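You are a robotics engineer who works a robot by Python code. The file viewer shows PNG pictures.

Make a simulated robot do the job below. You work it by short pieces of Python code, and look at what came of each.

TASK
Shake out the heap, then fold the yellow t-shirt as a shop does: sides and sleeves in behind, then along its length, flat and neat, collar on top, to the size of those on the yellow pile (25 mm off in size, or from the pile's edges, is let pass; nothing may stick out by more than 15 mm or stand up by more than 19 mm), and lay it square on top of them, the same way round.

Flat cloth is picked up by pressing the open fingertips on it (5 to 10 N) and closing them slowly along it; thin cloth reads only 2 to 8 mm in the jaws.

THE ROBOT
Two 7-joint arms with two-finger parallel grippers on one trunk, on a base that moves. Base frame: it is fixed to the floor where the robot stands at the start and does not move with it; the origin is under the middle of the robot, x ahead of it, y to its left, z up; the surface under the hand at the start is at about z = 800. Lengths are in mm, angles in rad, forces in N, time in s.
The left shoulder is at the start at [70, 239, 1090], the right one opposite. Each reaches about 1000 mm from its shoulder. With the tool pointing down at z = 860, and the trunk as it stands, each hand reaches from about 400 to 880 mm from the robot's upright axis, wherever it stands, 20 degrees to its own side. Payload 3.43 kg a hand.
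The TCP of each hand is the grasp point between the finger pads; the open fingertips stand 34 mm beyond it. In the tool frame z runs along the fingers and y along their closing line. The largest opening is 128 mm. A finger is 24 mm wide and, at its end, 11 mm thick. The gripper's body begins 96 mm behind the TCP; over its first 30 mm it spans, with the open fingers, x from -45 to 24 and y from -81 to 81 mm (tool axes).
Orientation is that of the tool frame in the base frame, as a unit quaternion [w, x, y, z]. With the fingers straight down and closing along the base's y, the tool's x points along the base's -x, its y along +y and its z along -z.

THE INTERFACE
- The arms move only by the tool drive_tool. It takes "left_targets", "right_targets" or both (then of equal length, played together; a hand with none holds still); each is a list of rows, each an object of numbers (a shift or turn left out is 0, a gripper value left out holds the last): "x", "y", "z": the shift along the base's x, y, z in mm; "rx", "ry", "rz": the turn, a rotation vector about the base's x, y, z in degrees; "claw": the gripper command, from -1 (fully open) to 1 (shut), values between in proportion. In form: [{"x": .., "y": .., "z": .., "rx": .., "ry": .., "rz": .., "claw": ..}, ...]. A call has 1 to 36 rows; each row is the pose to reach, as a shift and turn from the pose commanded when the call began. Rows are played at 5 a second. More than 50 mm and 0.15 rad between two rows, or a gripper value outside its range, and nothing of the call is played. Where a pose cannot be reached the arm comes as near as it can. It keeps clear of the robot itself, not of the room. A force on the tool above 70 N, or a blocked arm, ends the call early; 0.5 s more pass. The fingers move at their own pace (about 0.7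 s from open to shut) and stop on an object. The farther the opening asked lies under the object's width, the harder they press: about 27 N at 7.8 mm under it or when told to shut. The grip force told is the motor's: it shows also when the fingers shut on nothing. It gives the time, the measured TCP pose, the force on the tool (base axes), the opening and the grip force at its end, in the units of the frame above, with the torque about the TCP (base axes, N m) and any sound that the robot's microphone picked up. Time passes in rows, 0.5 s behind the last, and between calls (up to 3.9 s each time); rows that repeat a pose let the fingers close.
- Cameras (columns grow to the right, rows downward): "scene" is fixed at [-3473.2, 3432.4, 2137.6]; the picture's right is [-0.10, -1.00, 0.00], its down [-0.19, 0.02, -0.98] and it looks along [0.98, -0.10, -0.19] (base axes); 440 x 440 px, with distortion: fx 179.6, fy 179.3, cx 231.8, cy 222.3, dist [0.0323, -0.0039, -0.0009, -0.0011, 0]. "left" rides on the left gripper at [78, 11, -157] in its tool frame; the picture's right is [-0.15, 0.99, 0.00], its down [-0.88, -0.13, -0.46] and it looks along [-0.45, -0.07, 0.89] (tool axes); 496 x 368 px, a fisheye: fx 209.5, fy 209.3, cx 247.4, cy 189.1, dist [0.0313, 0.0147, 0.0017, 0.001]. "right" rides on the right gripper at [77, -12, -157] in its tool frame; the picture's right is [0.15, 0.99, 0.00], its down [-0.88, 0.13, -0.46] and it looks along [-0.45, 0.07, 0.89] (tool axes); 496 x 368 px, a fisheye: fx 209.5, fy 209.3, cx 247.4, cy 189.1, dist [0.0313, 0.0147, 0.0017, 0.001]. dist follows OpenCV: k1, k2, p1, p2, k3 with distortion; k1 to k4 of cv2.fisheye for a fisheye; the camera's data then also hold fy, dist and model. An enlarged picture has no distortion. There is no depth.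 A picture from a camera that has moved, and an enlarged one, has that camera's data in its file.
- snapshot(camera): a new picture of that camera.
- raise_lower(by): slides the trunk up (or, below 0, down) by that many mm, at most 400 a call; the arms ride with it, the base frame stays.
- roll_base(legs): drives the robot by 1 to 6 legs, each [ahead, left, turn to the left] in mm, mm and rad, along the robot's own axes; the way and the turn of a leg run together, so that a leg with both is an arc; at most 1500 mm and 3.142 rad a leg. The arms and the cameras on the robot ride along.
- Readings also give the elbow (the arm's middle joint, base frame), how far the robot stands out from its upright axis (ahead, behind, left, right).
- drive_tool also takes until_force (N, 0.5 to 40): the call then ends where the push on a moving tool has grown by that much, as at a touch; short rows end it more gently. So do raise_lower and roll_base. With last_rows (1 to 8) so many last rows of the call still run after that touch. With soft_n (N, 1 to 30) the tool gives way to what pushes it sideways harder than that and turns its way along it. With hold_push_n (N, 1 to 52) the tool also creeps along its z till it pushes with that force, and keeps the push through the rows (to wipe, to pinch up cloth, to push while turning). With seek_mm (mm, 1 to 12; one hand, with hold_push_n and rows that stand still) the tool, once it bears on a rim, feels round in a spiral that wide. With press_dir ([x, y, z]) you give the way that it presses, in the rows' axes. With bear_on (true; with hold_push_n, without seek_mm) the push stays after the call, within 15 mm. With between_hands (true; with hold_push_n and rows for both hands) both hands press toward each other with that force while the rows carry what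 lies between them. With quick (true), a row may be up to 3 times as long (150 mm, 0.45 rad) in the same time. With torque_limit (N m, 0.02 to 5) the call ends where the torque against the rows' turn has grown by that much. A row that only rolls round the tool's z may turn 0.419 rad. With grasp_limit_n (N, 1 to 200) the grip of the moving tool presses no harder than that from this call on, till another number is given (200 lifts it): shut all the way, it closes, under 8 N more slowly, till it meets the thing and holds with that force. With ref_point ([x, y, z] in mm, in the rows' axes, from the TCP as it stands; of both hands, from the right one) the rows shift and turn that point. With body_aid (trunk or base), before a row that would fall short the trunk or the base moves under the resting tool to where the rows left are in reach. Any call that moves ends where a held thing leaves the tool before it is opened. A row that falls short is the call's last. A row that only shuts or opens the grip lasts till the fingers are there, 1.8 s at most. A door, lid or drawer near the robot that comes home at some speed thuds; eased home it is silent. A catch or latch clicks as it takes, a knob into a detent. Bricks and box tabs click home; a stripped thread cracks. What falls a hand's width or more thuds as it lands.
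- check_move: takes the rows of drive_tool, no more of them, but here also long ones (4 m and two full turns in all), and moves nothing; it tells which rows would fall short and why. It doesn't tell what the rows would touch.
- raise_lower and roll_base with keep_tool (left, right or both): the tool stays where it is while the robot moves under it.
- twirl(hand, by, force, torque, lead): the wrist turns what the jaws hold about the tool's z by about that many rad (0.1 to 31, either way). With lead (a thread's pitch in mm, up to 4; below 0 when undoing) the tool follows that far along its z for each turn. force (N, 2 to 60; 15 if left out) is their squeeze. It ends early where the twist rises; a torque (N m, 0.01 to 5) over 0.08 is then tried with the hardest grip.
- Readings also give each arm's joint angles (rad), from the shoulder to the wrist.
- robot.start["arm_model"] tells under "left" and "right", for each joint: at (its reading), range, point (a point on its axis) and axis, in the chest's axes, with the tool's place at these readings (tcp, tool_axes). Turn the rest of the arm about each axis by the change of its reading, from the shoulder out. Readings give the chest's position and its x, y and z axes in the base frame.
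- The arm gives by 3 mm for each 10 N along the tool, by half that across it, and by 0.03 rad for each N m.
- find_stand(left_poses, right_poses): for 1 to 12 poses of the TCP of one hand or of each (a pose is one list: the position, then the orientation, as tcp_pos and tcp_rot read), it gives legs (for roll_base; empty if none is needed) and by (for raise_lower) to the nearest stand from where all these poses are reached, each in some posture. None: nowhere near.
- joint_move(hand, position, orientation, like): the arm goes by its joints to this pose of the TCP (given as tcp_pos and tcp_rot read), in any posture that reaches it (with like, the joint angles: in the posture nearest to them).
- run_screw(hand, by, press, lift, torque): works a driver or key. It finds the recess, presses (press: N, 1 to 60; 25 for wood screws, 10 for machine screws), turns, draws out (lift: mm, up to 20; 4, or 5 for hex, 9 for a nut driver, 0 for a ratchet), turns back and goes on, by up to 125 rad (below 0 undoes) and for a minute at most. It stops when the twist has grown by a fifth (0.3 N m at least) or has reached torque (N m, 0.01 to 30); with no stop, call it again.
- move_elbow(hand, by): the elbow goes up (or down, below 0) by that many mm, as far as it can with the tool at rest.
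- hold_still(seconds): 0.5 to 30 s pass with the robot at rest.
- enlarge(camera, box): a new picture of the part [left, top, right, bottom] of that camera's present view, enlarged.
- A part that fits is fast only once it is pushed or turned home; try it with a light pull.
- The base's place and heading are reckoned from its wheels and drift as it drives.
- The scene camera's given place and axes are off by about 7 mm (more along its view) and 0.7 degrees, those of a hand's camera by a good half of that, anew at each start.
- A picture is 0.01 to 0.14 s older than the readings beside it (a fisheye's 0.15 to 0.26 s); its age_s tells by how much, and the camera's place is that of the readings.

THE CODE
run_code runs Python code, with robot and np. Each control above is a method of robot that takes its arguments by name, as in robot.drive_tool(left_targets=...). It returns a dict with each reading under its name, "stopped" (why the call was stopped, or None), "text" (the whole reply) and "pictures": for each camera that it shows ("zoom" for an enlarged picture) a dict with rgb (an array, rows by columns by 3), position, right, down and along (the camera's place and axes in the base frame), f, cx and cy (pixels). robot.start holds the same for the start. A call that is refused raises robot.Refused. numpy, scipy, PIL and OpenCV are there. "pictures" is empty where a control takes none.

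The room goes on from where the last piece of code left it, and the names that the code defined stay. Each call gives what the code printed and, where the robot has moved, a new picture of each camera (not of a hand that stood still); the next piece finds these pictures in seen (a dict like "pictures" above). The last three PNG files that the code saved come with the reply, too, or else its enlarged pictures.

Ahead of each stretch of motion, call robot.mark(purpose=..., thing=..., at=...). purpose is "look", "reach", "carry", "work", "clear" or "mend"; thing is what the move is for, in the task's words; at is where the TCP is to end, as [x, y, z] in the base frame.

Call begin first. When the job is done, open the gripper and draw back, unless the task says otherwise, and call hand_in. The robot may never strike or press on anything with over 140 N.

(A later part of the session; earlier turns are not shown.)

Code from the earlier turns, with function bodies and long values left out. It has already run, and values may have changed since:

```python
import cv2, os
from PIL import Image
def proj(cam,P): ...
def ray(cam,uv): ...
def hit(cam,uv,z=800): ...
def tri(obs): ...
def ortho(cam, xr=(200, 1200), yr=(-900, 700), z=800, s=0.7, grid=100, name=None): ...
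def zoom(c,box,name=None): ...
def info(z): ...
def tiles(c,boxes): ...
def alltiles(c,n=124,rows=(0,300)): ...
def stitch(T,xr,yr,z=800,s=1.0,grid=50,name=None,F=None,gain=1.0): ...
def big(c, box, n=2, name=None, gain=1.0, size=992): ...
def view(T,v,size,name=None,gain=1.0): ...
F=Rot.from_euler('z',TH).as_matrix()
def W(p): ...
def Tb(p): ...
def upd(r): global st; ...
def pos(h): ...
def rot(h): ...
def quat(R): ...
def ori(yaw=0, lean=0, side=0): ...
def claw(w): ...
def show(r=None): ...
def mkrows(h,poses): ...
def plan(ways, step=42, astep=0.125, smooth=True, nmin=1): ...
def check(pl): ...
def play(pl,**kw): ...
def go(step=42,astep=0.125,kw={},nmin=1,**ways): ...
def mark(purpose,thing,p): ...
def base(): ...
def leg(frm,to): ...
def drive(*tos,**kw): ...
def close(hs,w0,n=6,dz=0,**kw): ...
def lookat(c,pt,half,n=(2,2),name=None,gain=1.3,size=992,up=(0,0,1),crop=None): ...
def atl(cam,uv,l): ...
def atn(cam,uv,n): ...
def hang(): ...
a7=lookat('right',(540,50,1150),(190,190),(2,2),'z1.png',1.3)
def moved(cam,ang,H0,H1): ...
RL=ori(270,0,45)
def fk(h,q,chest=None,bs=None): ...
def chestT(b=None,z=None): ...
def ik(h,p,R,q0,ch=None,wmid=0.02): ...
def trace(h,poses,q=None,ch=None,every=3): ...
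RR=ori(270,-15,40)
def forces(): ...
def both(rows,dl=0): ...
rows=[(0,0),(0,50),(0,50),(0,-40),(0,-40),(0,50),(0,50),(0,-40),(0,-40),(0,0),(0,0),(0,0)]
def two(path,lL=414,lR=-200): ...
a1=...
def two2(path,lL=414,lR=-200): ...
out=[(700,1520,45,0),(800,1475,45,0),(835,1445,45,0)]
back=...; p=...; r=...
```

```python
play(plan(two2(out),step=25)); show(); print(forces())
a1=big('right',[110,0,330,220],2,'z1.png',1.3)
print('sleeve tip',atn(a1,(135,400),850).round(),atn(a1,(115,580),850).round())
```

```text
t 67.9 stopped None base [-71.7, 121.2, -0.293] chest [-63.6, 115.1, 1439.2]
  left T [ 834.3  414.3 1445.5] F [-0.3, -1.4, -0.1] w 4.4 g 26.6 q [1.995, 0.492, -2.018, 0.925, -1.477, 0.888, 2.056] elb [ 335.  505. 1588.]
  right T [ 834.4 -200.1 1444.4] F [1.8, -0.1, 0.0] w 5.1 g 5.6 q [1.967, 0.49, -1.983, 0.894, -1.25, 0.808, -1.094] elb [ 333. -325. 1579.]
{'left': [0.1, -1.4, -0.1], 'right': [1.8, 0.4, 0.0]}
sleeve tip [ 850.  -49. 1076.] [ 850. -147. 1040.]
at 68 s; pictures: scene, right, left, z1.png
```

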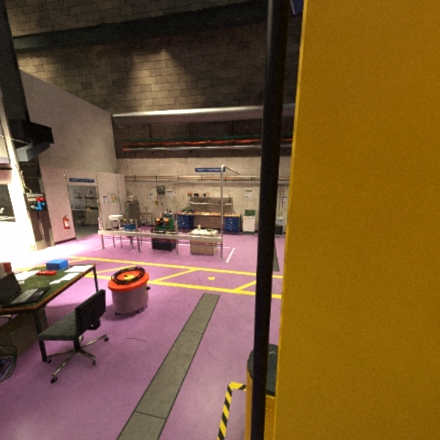

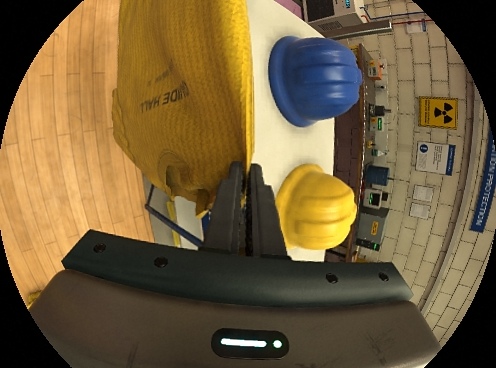

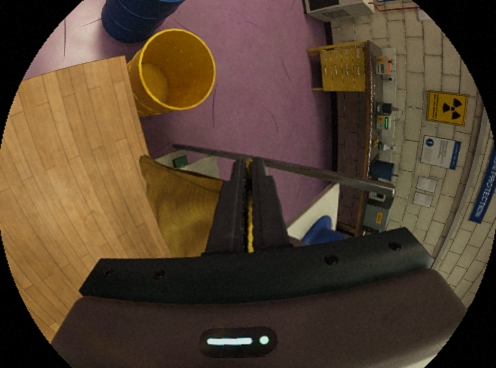

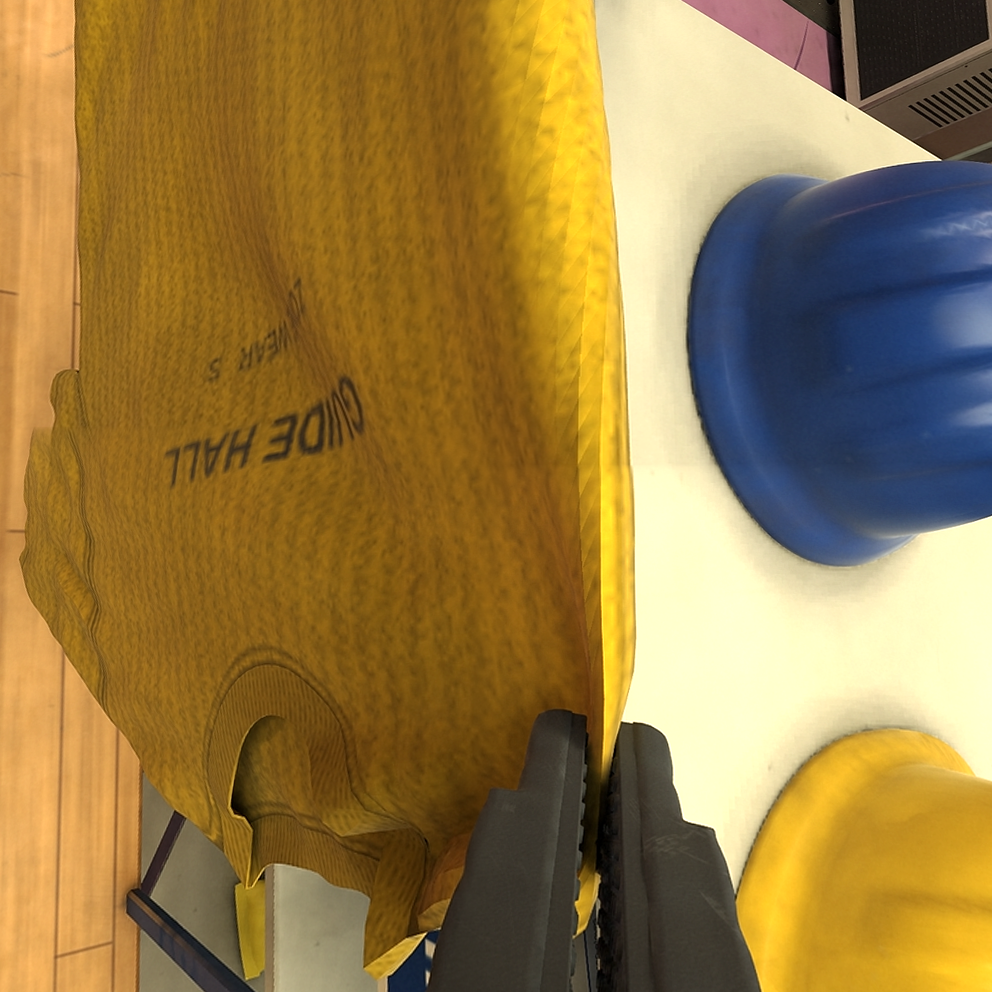

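```python
back=[(800,1400,45,0),(700,1315,45,0),(300,980,35,10),(215,872,40,10),(195,852,40,10)]
w=two2(back); w['left']=[((p[0],418 if p[0]<400 else 414,p[2]),R,c) for p,R,c in w['left']]
p=plan(w,step=30); r=check(p)
if 'every row' in r['text']:
    play(p); show(); print(forces())
    TR=alltiles('right',rows=(0,240)); TL=alltiles('left',rows=(0,240))
    stitch(TR,(100,1000),(-400,600),z=803,s=1,F=F,name='r.png');stitch(TL,(100,1000),(-400,600),z=803,s=1,F=F,name='l.png',gain=1.4)
```

```text
31 rows: every row is in reach
t 78.7 stopped None base [-71.6, 121.2, -0.293] chest [-71.0, 117.2, 1439.0]
  left T [192.6 417.2 853.3] F [0.1, -1.0, 0.7] w 4.4 g 27.0 q [-0.763, 0.365, 0.068, 2.147, -2.765, 0.663, 1.745] elb [-280.  488. 1128.]
  right T [ 195.3 -200.5  852.9] F [1.3, 0.3, 0.8] w 5.1 g 5.2 q [-0.733, 0.407, -0.03, 2.147, -2.794, 0.637, -1.276] elb [-273. -314. 1125.]
{'left': [0.4, -0.9, 0.7], 'right': [1.2, 0.7, 0.8]}
at 79 s; pictures: scene, right, left, r.png, l.png
```

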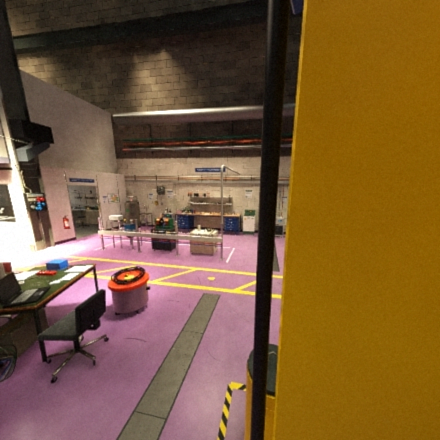

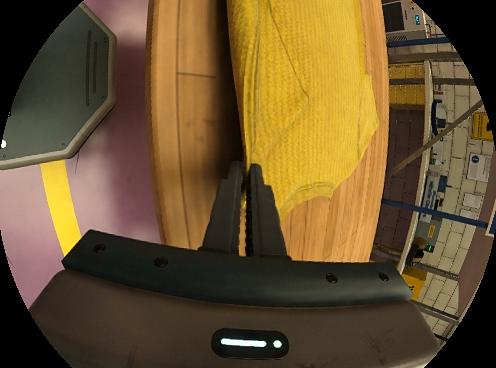

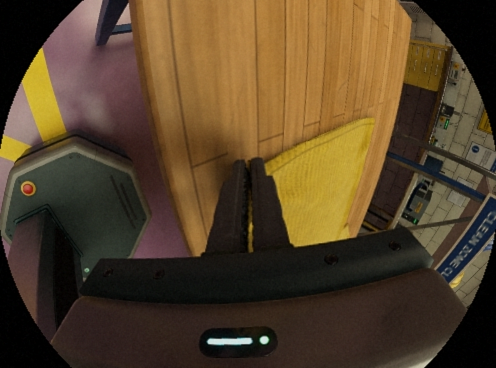

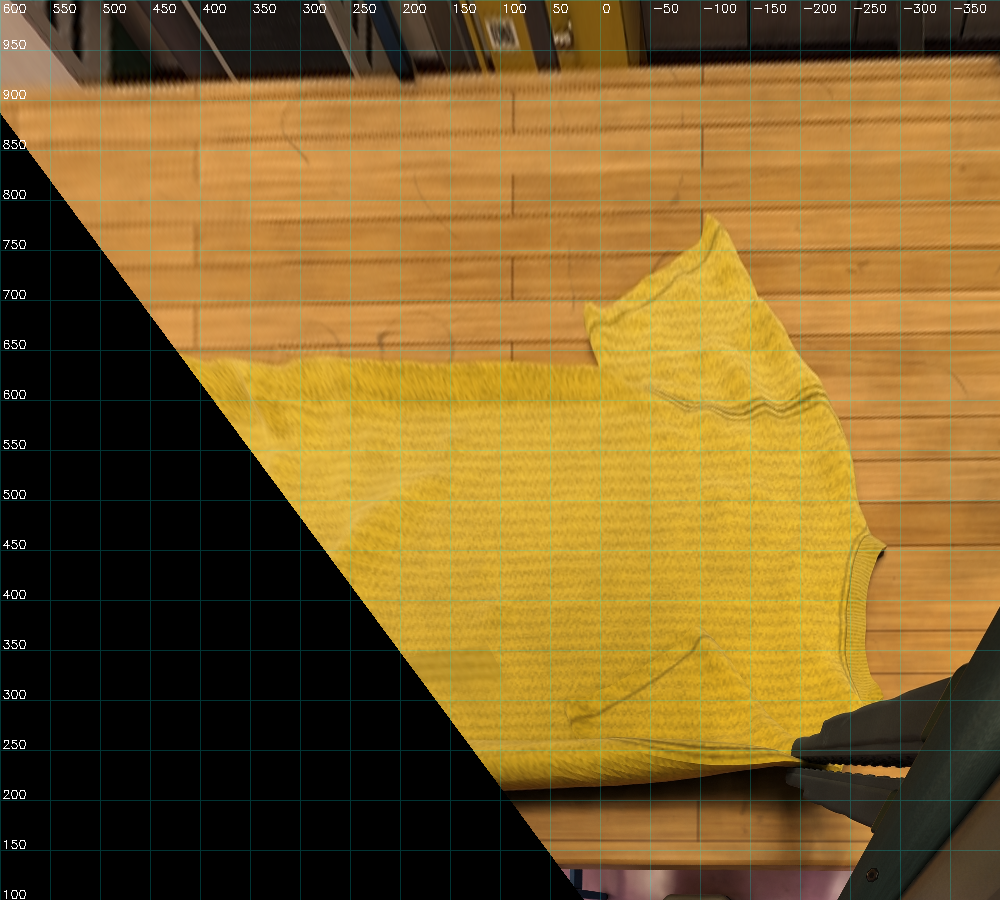

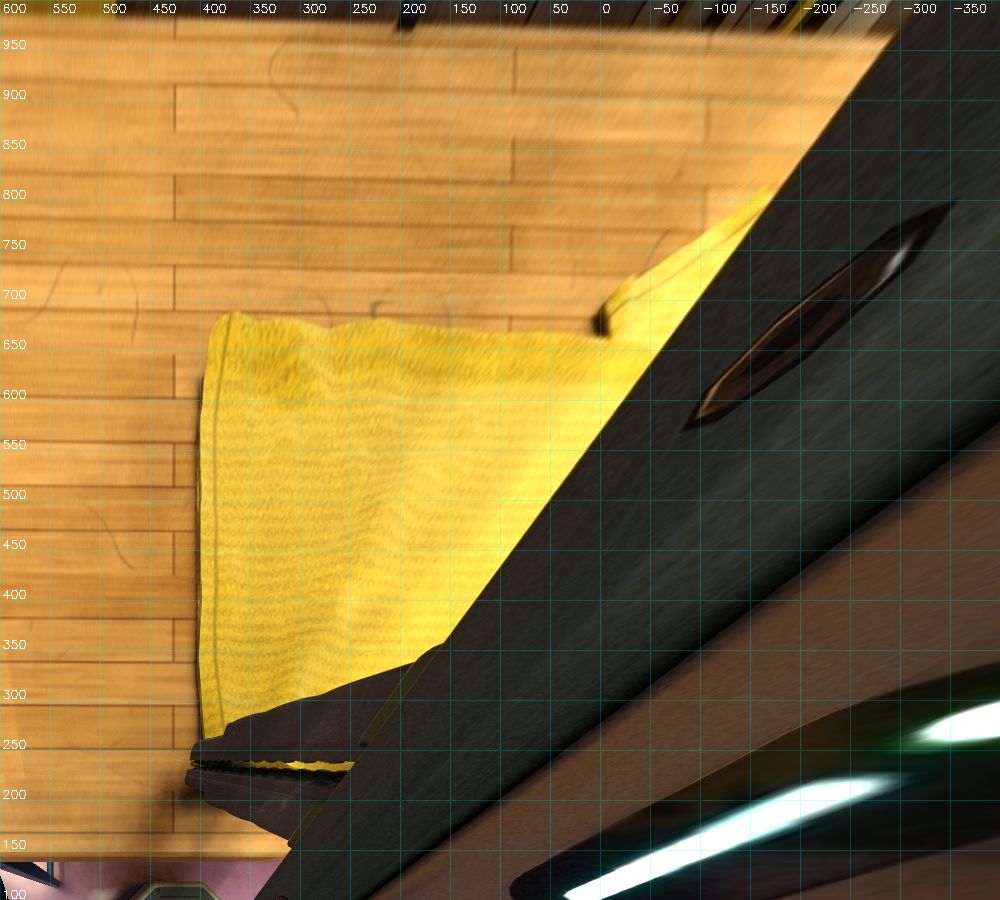

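```python
mark('reach','near sleeve of the yellow t-shirt',(340,-110,960))
zr=Tb(rot('right').apply([0,0,1])); p0=Tb(pos('right'))
pl=plan(dict(right=[(p0+[0,0,-4],RR,26)]),nmin=3)
play(pl)
p1=p0-zr*45
pl=plan(dict(right=[(p1,RR,26),(p1+[20,0,70],ori(270,-15,25),45),((330,-130,985),ori(270,0,0),45)]),step=30)
r=check(pl)
if 'every row' in r['text']:
    play(pl); show()
    TR=alltiles('right',rows=(0,270))
    stitch(TR,(100,900),(-400,500),z=803,s=1.1,F=F,name='r.png')
    stitch(TR,(130,480),(-320,100),z=806,s=2.4,grid=25,F=F,name='r2.png')
```

```text
11 rows: every row is in reach
t 83.2 stopped None base [-71.7, 121.2, -0.293] chest [-69.5, 116.8, 1438.9]
  left T [193.1 418.1 852.7] F [0.2, -0.3, 0.8] w 4.4 g 27.3 q [-0.764, 0.365, 0.07, 2.147, -2.765, 0.661, 1.745] elb [-281.  489. 1128.]
  right T [ 330.3 -130.2  984.3] F [-0.1, -0.1, 0.1] w 45.1 g 0.1 q [0.349, 0.571, -0.635, 2.171, -2.405, 2.014, -0.661] elb [ 118. -364. 1099.]
at 83 s; pictures: scene, right, r.png, r2.png
```

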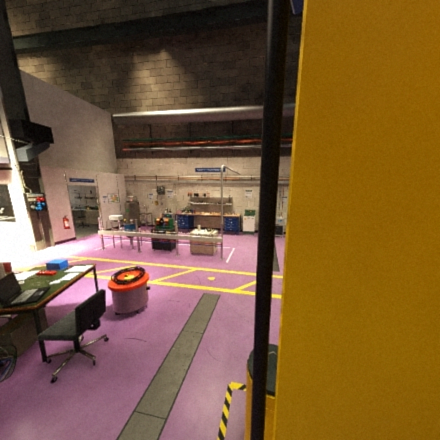

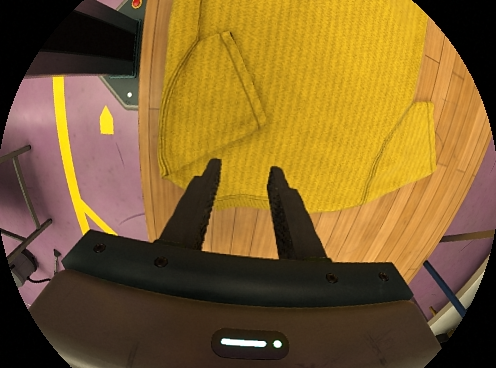

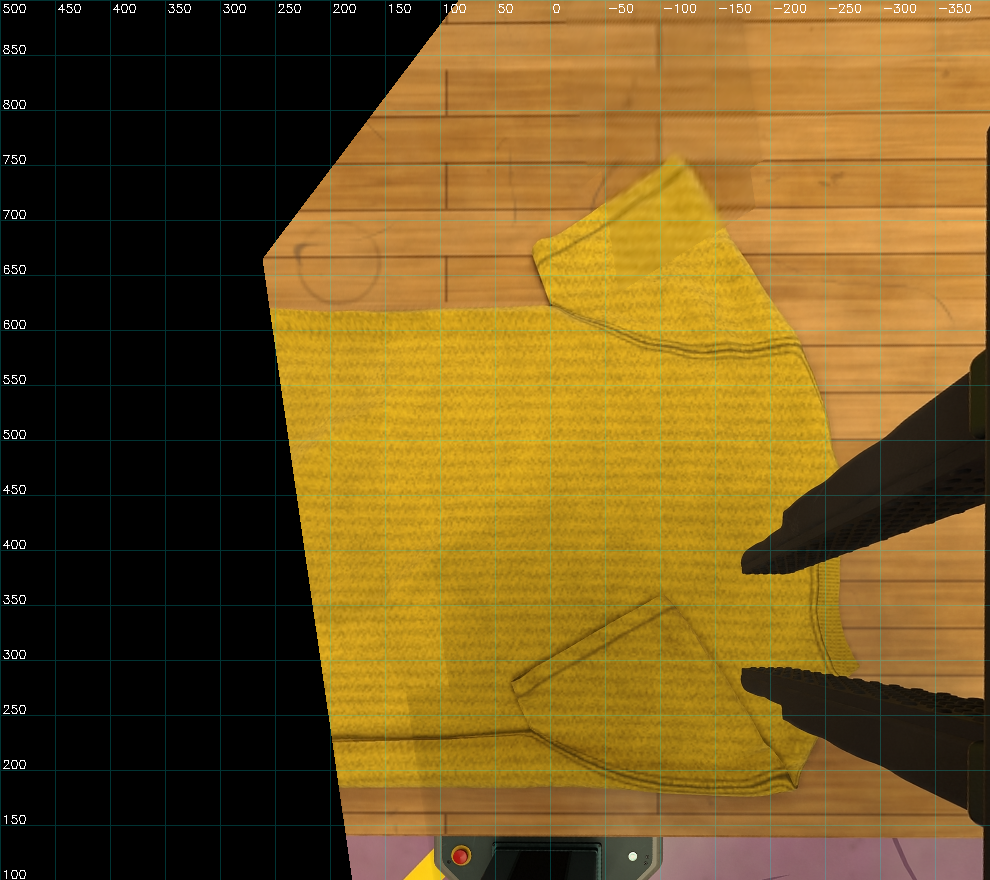

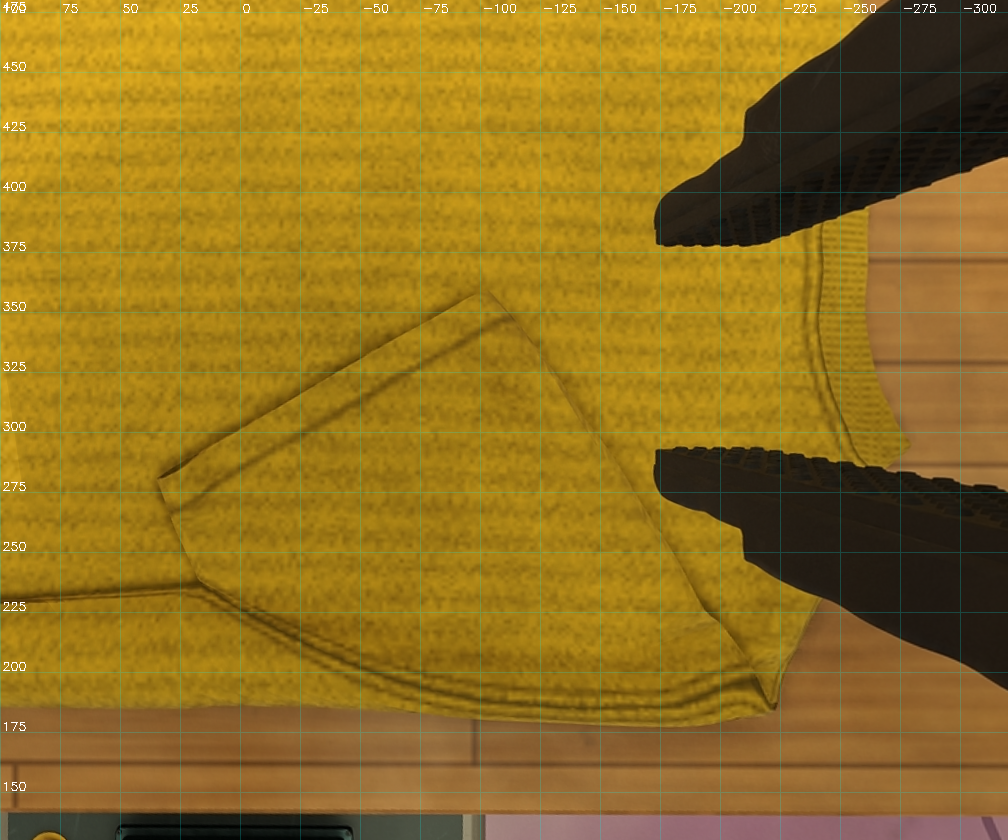

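```python
mark('reach','near sleeve of the yellow t-shirt',(312,-88,838))
RV=ori(270,0,0)
pl=plan(dict(right=[((312,-88,880),RV,40),((312,-88,848),RV,40)]),step=35); r=check(pl); play(pl)
go(right=[((312,-88,828),RV,40)],step=3,kw=dict(until_force=3)); show(); print(rot('right').apply([0,0,1]), rot('right').apply([0,1,0]))
v=big('right',[190,110,310,230],2,'z1.png',1.2)
```

```text
6 rows: every row is in reach
STOPPED stopped in row 6 (right hand): the force on the tool changed by as much as was asked; the commanded pose now lies on the row's line, as far along as the tool got
t 87.2 stopped stopped in row 6 (right hand): the force on the tool changed by as much as was asked; the commanded pose now lies on the row's line, as far along as the tool got base [-71.6, 121.2, -0.293] chest [-69.0, 116.7, 1438.8]
  left T [193.9 417.8 852.8] F [0.2, -0.4, 0.3] w 4.4 g 27.2 q [-0.763, 0.365, 0.07, 2.147, -2.765, 0.663, 1.745] elb [-280.  488. 1128.]
  right T [310.7 -87.4 838.8] F [0.5, -0.4, 2.5] w 40.0 g 0.0 q [0.365, 0.588, -1.021, 1.906, -2.534, 1.581, -0.555] elb [ 115. -363. 1098.]
[ 2.79886926e-03 -4.03836850e-04 -9.99996002e-01] [ 0.95920848 -0.28268579  0.00279887]
at 87 s; pictures: scene, right, z1.png
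```

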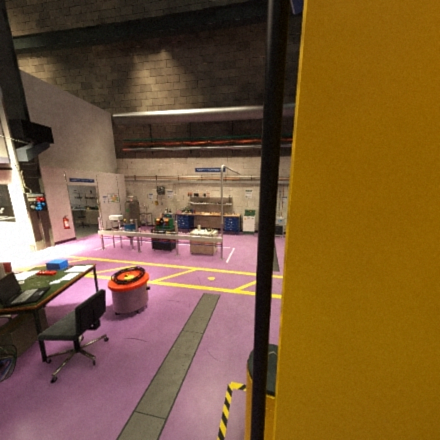

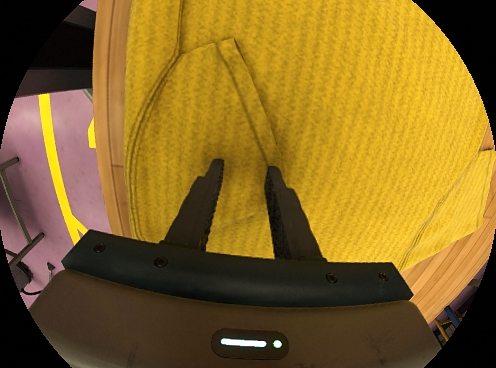

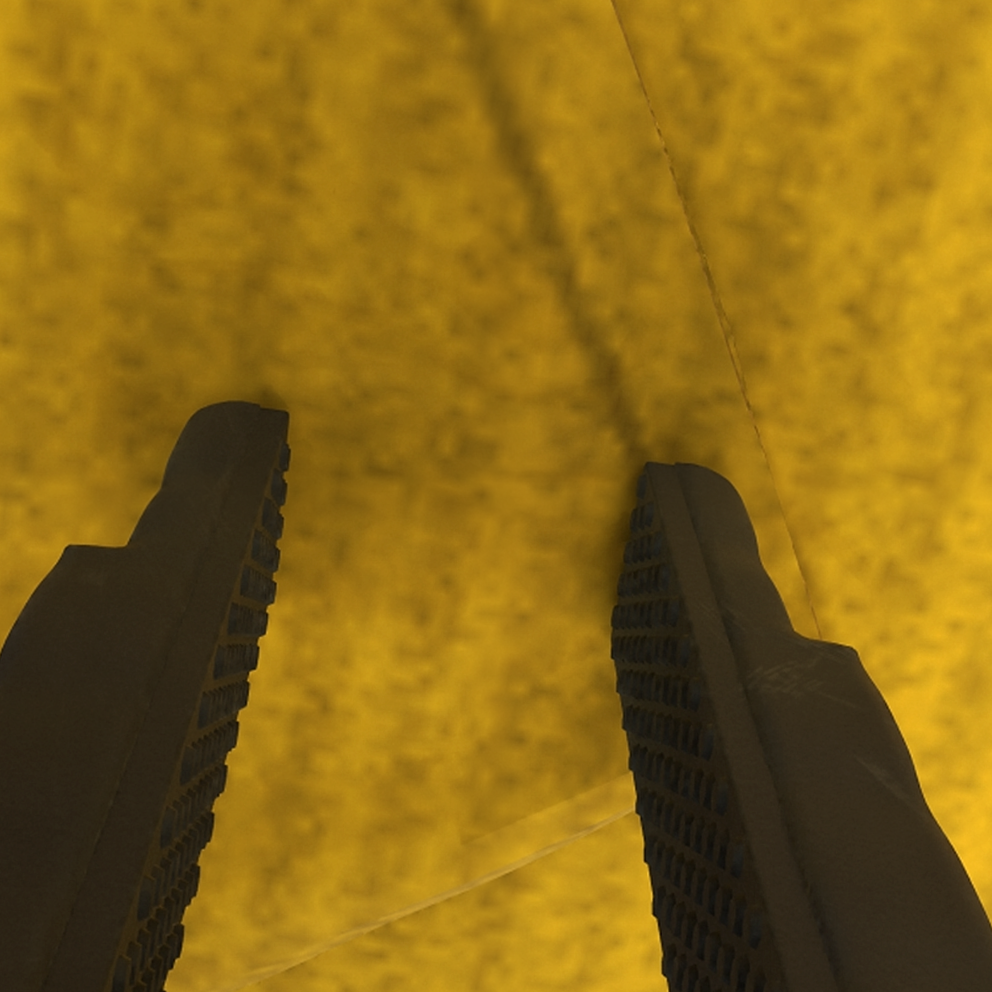

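```python
pre=big('right',[130,20,370,260],2)
close(['right'],40,3,dz=0.3); show()
post=big('right',[130,20,370,260],2,'z1.png',1.2)
g0=cv2.cvtColor(pre['rgb'],cv2.COLOR_RGB2GRAY);g1=cv2.cvtColor(post['rgb'],cv2.COLOR_RGB2GRAY)
def flowpic(pre,post,name):
    g0=cv2.cvtColor(pre['rgb'],cv2.COLOR_RGB2GRAY);g1=cv2.cvtColor(post['rgb'],cv2.COLOR_RGB2GRAY); im=post['rgb'].copy()
    for y in range(100,900,70):
        for x in range(100,900,70):
            t=g0[y-22:y+22,x-22:x+22]; s=g1[y-90:y+90,x-90:x+90]
            m=cv2.matchTemplate(s,t,cv2.TM_CCOEFF_NORMED); _,mx,_,lc=cv2.minMaxLoc(m)
            if mx>0.6: cv2.circle(im,(x,y),3,(255,0,0),-1); cv2.line(im,(x,y),(x+lc[0]-68,y+lc[1]-68),(0,0,255),2)
    Image.fromarray(im).save(name)
flowpic(pre,post,'z2.png')
```

```text
t 93.8 stopped None base [-71.6, 121.2, -0.293] chest [-69.2, 117.0, 1438.9]
  left T [193.7 418.  852.9] F [0.2, -0.2, 0.4] w 4.4 g 27.6 q [-0.763, 0.365, 0.07, 2.147, -2.765, 0.663, 1.747] elb [-280.  488. 1128.]
  right T [311.3 -87.3 839.2] F [0.6, -0.1, 2.0] w 5.1 g 4.9 q [0.367, 0.588, -1.021, 1.902, -2.529, 1.583, -0.557] elb [ 116. -363. 1098.]
at 94 s; pictures: scene, right, z1.png, z2.png
```

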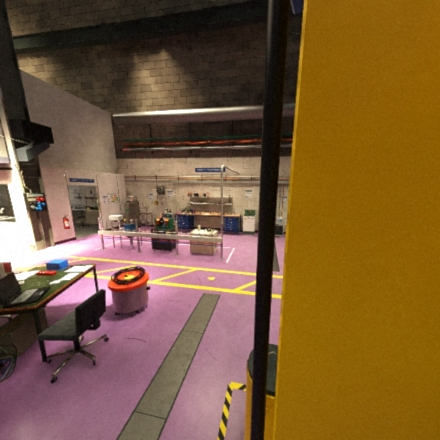

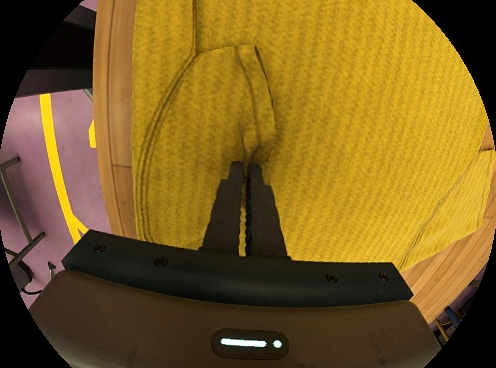

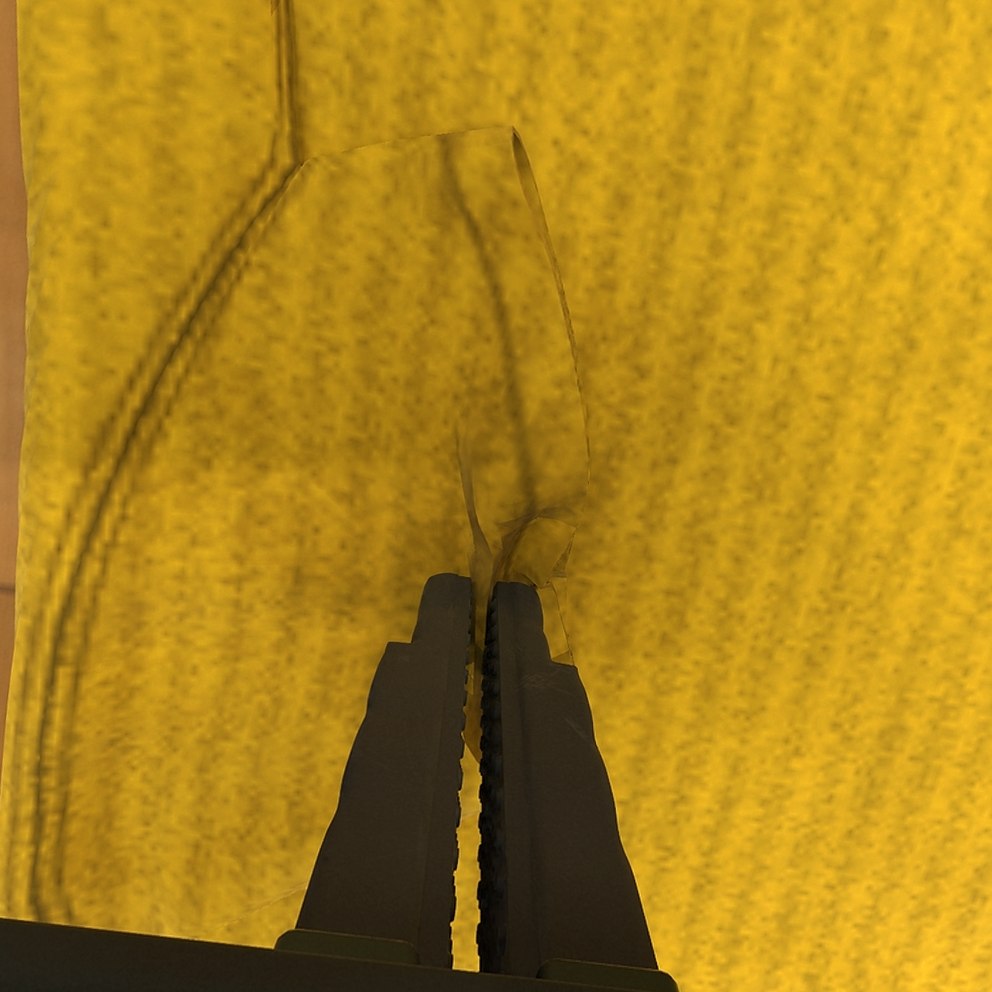

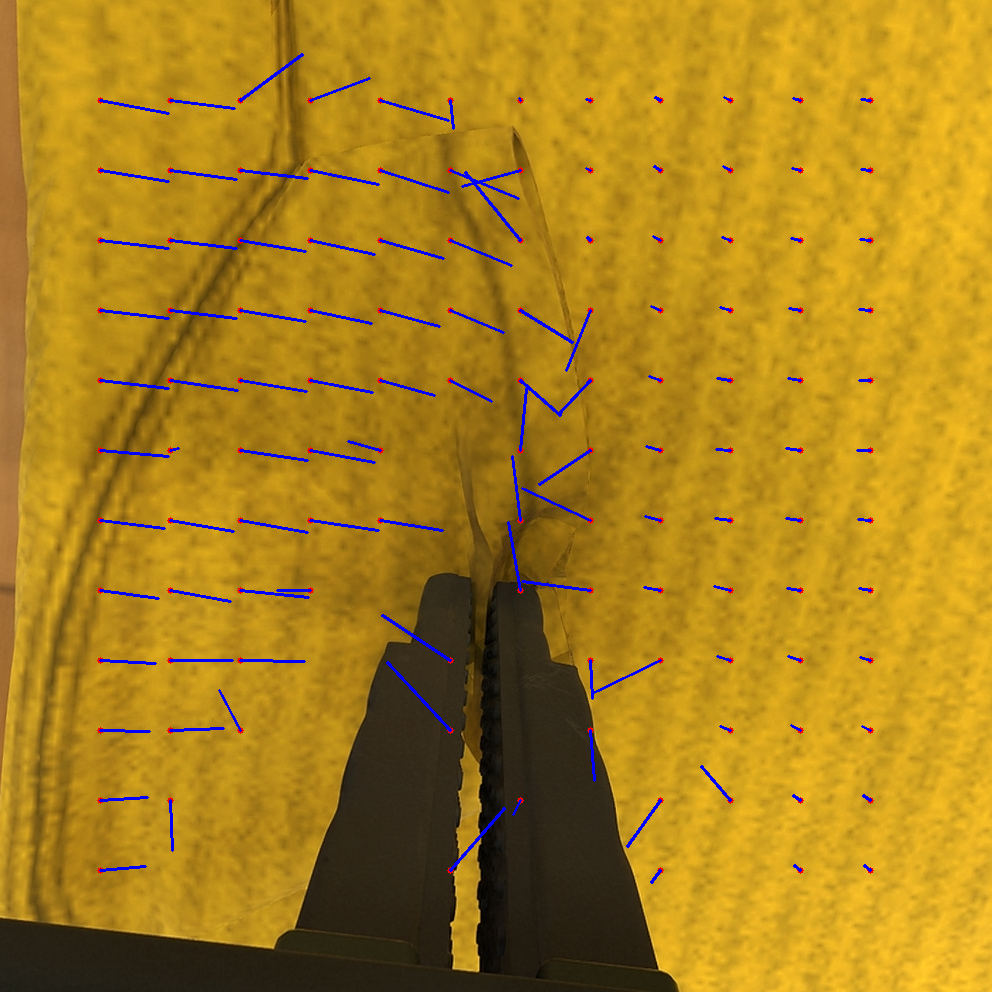

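```python
v=big('left',[200,120,340,260],2,'z1.png',1.5)
v=big('left',[225,150,295,220],1,'z2.png',1.8)
```

```text
at 94 s; pictures: z1.png, z2.png
```

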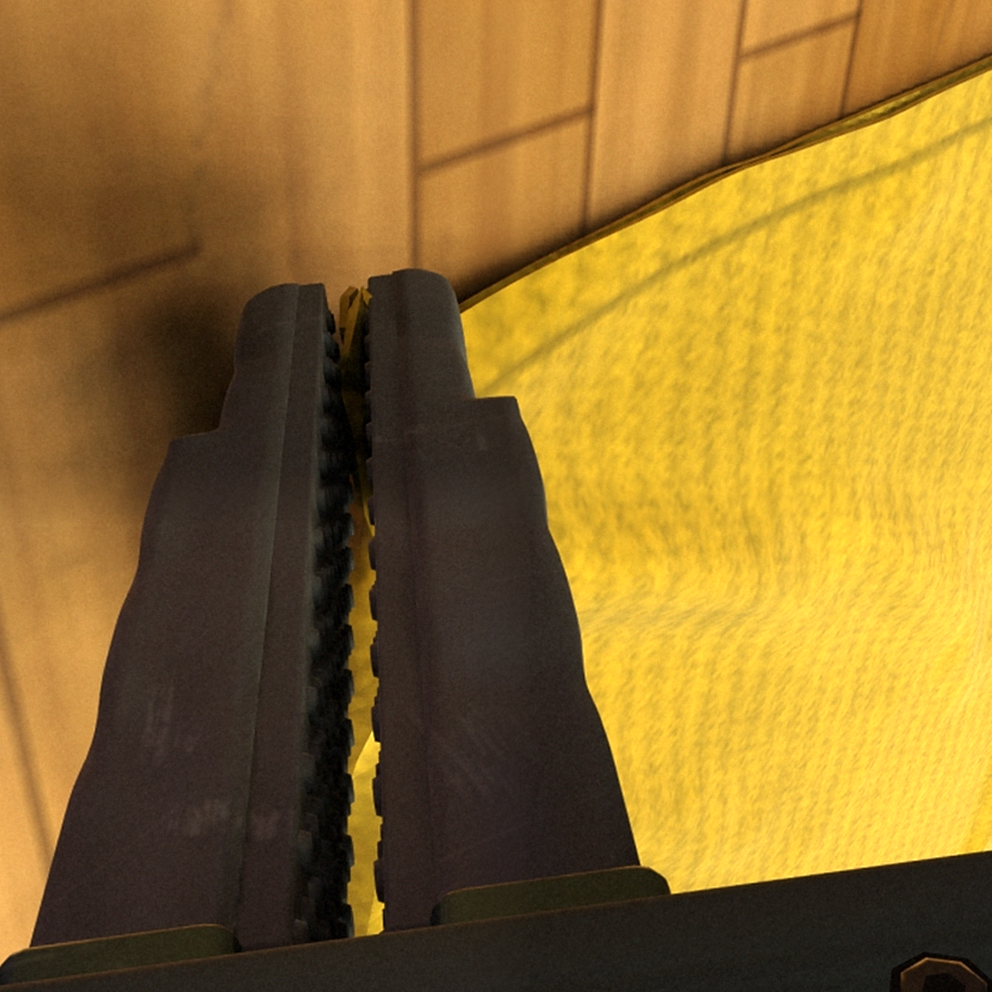

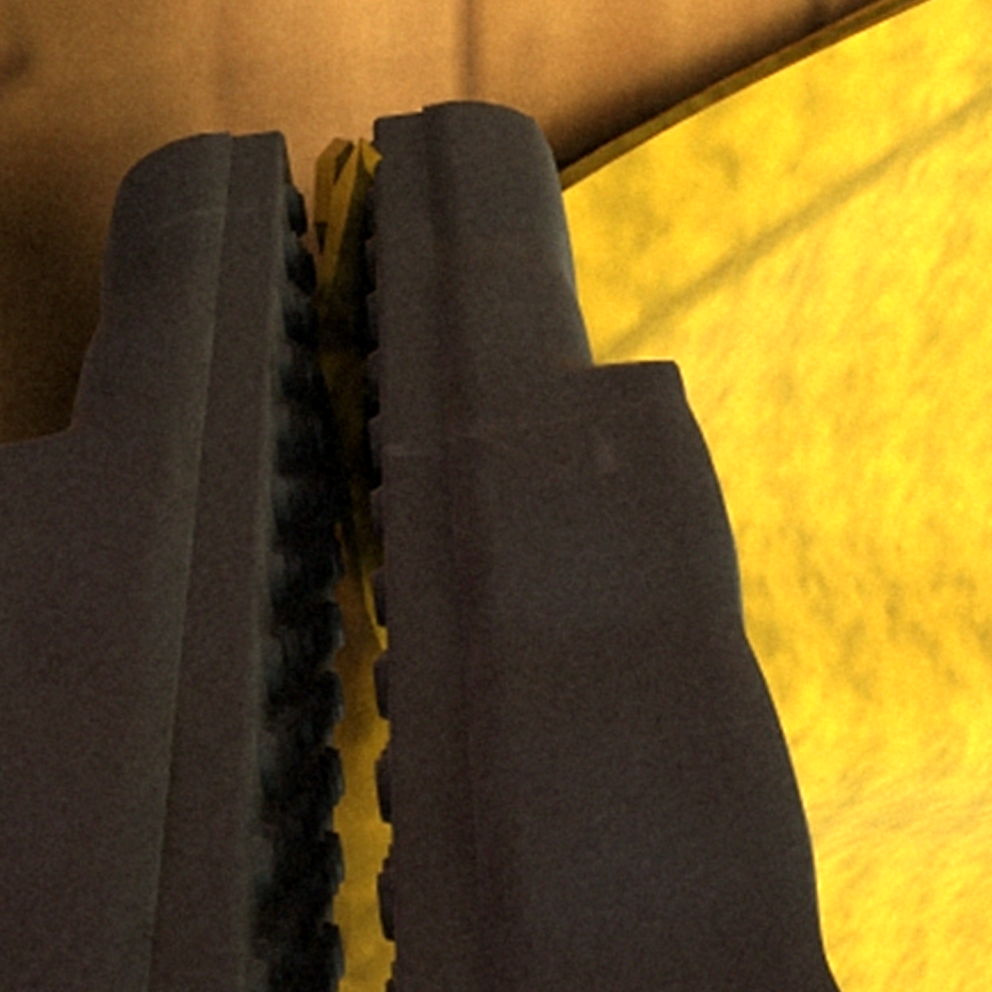

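```python
mark('work','fold the near side and sleeve of the yellow t-shirt in',(404,-90,845))
RLv=ori(270,0,0)
pl=plan(dict(left=[((228,412,872),ori(270,5,22),0),((262,407,868),ori(270,0,8),0),((288,405,850),RLv,0)],right=[((335,-88,866),RV,0),((375,-89,866),RV,0),((403,-90,846),RV,0)]),step=12,astep=0.07)
r=check(pl)
if 'every row' in r['text']:
    play(pl); show(); print(forces())
    TR=alltiles('right',rows=(0,270)); TL=alltiles('left',rows=(0,270))
    stitch(TR,(130,700),(-350,250),z=805,s=1.6,F=F,name='r.png');stitch(TL,(130,700),(100,550),z=805,s=1.6,F=F,name='l.png',gain=1.3)
```

```text
13 rows: every row is in reach
t 97.6 stopped None base [-71.6, 121.2, -0.293] chest [-67.3, 116.6, 1439.1]
  left T [289.  404.8 849.3] F [0.1, -0.2, 0.4] w 4.4 g 27.1 q [-0.08, 0.499, -0.257, 1.984, -2.676, 1.74, 1.995] elb [ -27.  530. 1058.]
  right T [402.7 -90.2 845.3] F [-0.4, 0.3, 0.8] w 5.1 g 4.3 q [0.51, 0.518, -0.993, 1.682, -2.445, 1.555, -0.691] elb [ 170. -338. 1112.]
{'left': [0.2, -0.2, 0.4], 'right': [-0.5, 0.2, 0.8]}
at 101 s; pictures: scene, right, left, r.png, l.png
```

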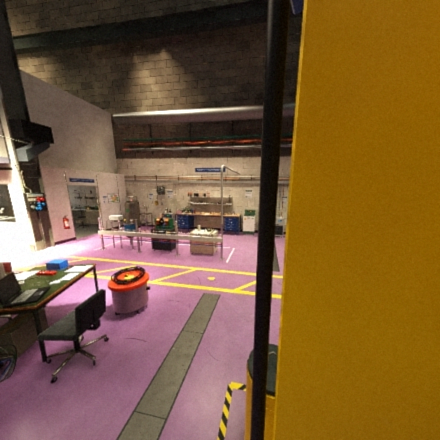

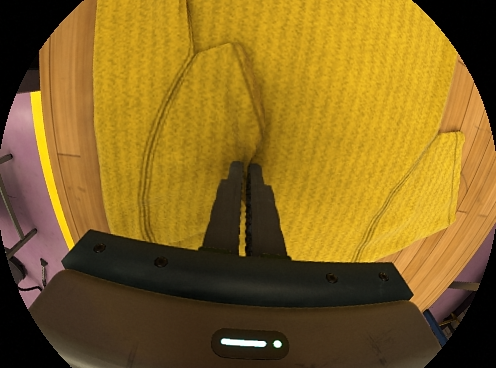

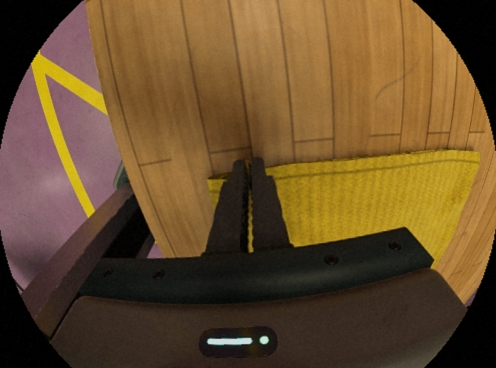

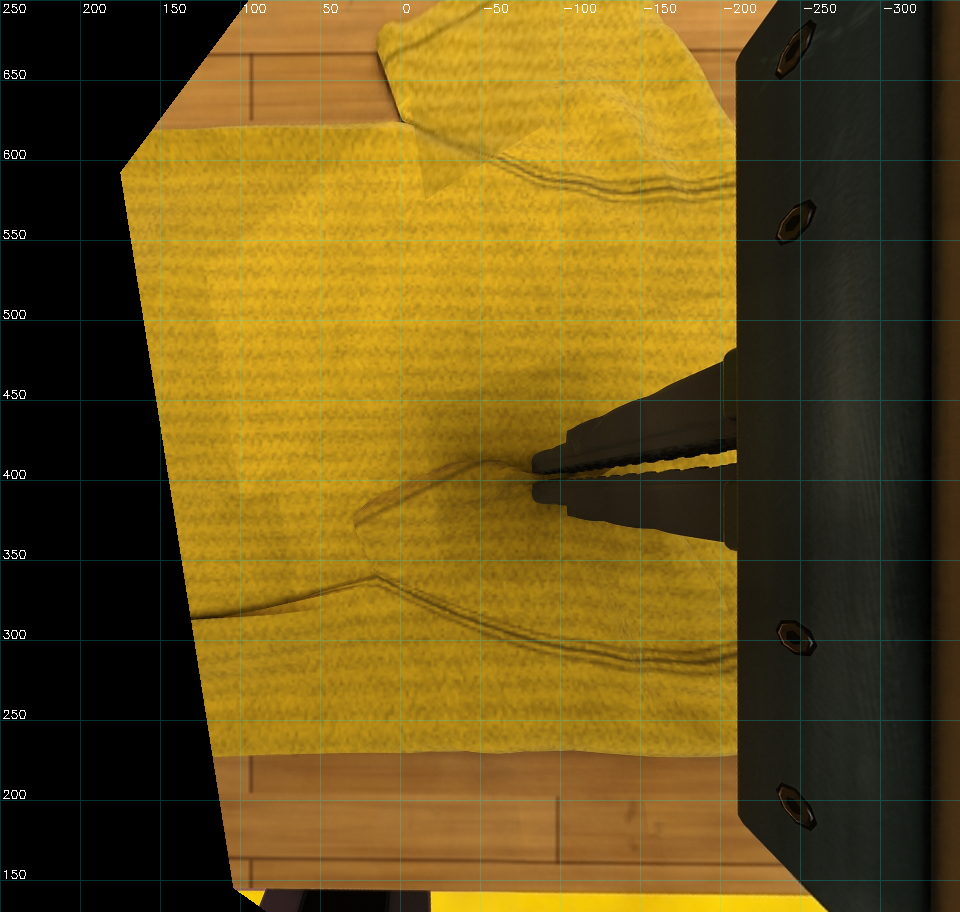

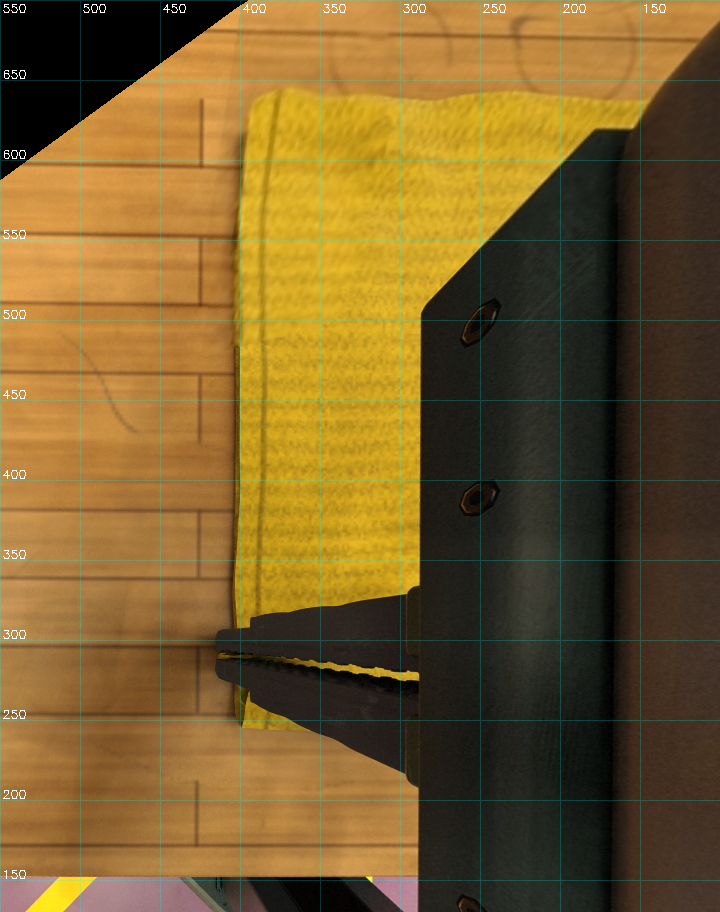

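```python
CAL=[('right',TR,pos('right'),rot('right')),('left',TL,pos('left'),rot('left'))]
go(right=[((410,-90,872),RV,0)],step=10); show()
v=big('right',[170,30,330,190],2,'z1.png',1.2)
```

```text
t 102.3 stopped None base [-71.6, 121.2, -0.293] chest [-66.9, 116.5, 1439.1]
  left T [289.3 404.7 849.1] F [-0.4, 0.1, 0.3] w 4.4 g 27.0 q [-0.08, 0.499, -0.257, 1.984, -2.677, 1.74, 1.995] elb [ -26.  529. 1058.]
  right T [410.4 -90.  871.7] F [-0.2, 0.2, -0.5] w 4.8 g 3.8 q [0.545, 0.524, -0.981, 1.716, -2.407, 1.614, -0.675] elb [ 181. -340. 1120.]
at 103 s; pictures: scene, right, z1.png
```

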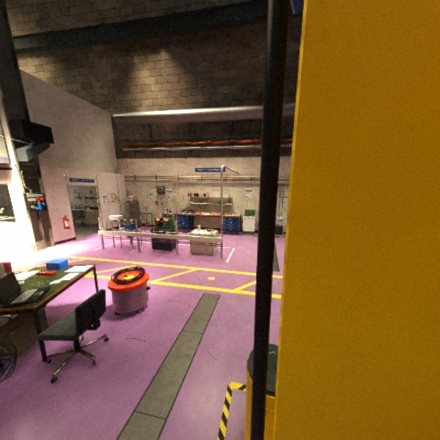

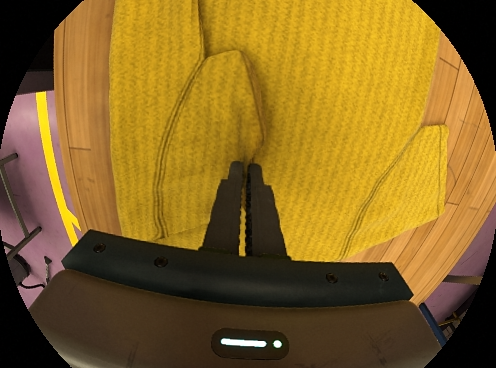

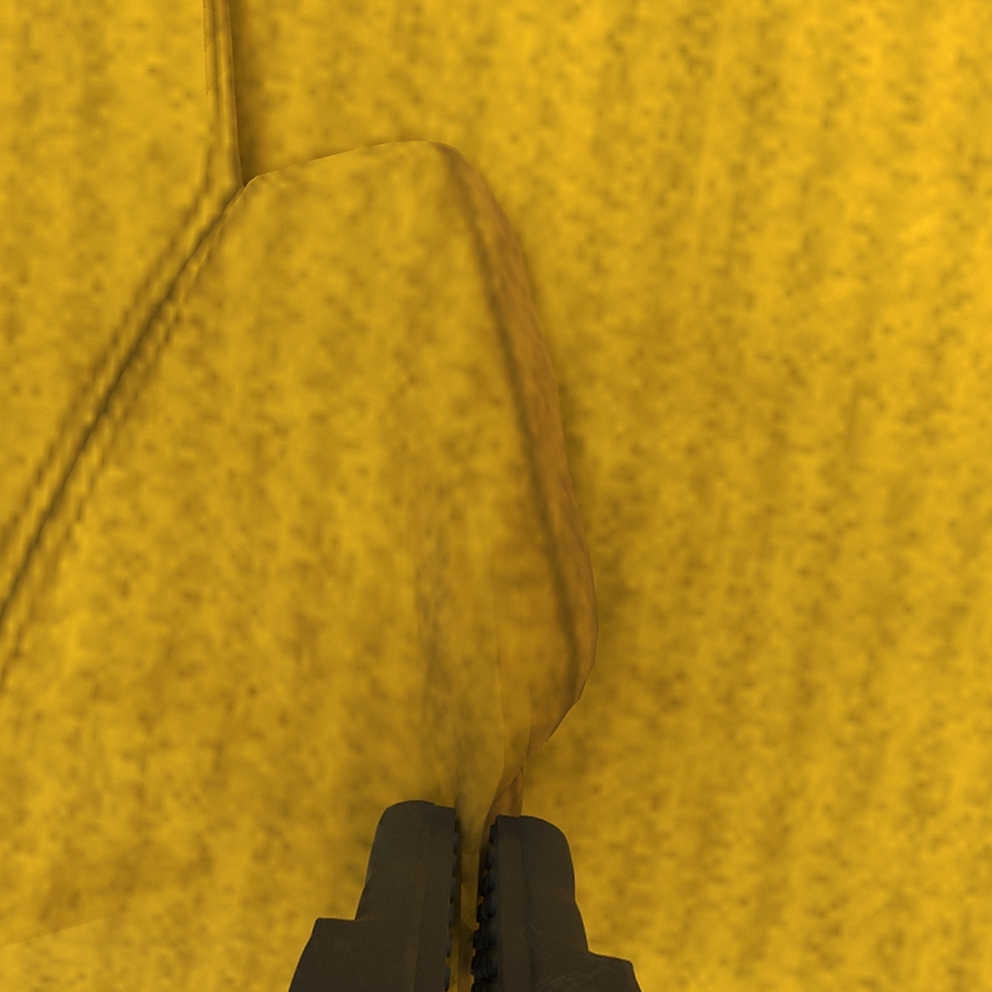

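```python
def tipto(tip,R): return np.array(tip,float)-Tb(R.apply([0,0,34]))
Rt=ori(270,0,25);Rl=ori(270,0,18)
pr=tipto((411,-90,820),Rt);pl_=tipto((287,405,818),Rl)
go(left=[(pl_,Rl,0)],right=[(pr,Rt,0)],step=10,astep=0.08)
mark('clear','near side of the yellow t-shirt',(480,-130,1130))
go(left=[(pl_+[8,0,6],Rl,36)],right=[(pr+[6,0,6],Rt,36)],nmin=4)
pl=plan(dict(left=[(pl_+[10,0,50],Rl,40),((480,360,1130),RV,45)],right=[(pr+[8,0,50],Rt,40),((500,-130,1130),RV,45)]),step=35)
r=check(pl)
if 'every row' in r['text']:
    play(pl); show()
    TR=alltiles('right',rows=(0,270)); TL=alltiles('left',rows=(0,270)); CAL+=[('right',TR,pos('right'),rot('right')),('left',TL,pos('left'),rot('left'))]
    stitch(TR,(130,850),(-380,520),z=804,s=1.2,F=F,name='r.png');stitch(TL,(130,850),(-380,520),z=804,s=1.2,F=F,name='l.png',gain=1.3)
```

```text
11 rows: every row is in reach
t 109.4 stopped None base [-71.7, 121.2, -0.293] chest [-65.0, 115.6, 1438.9]
  left T [ 480.4  359.5 1130.2] F [-0.7, 0.4, 0.1] w 45.3 g 0.0 q [0.986, 0.75, -0.922, 1.881, -1.923, 1.89, 2.506] elb [ 259.  602. 1273.]
  right T [ 500.4 -130.1 1130.7] F [0.6, 0.2, -0.6] w 44.6 g 0.1 q [1.183, 0.684, -1.194, 1.792, -1.838, 1.752, -0.555] elb [ 295. -397. 1317.]
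at 109 s; pictures: scene, right, left, r.png, l.png
```

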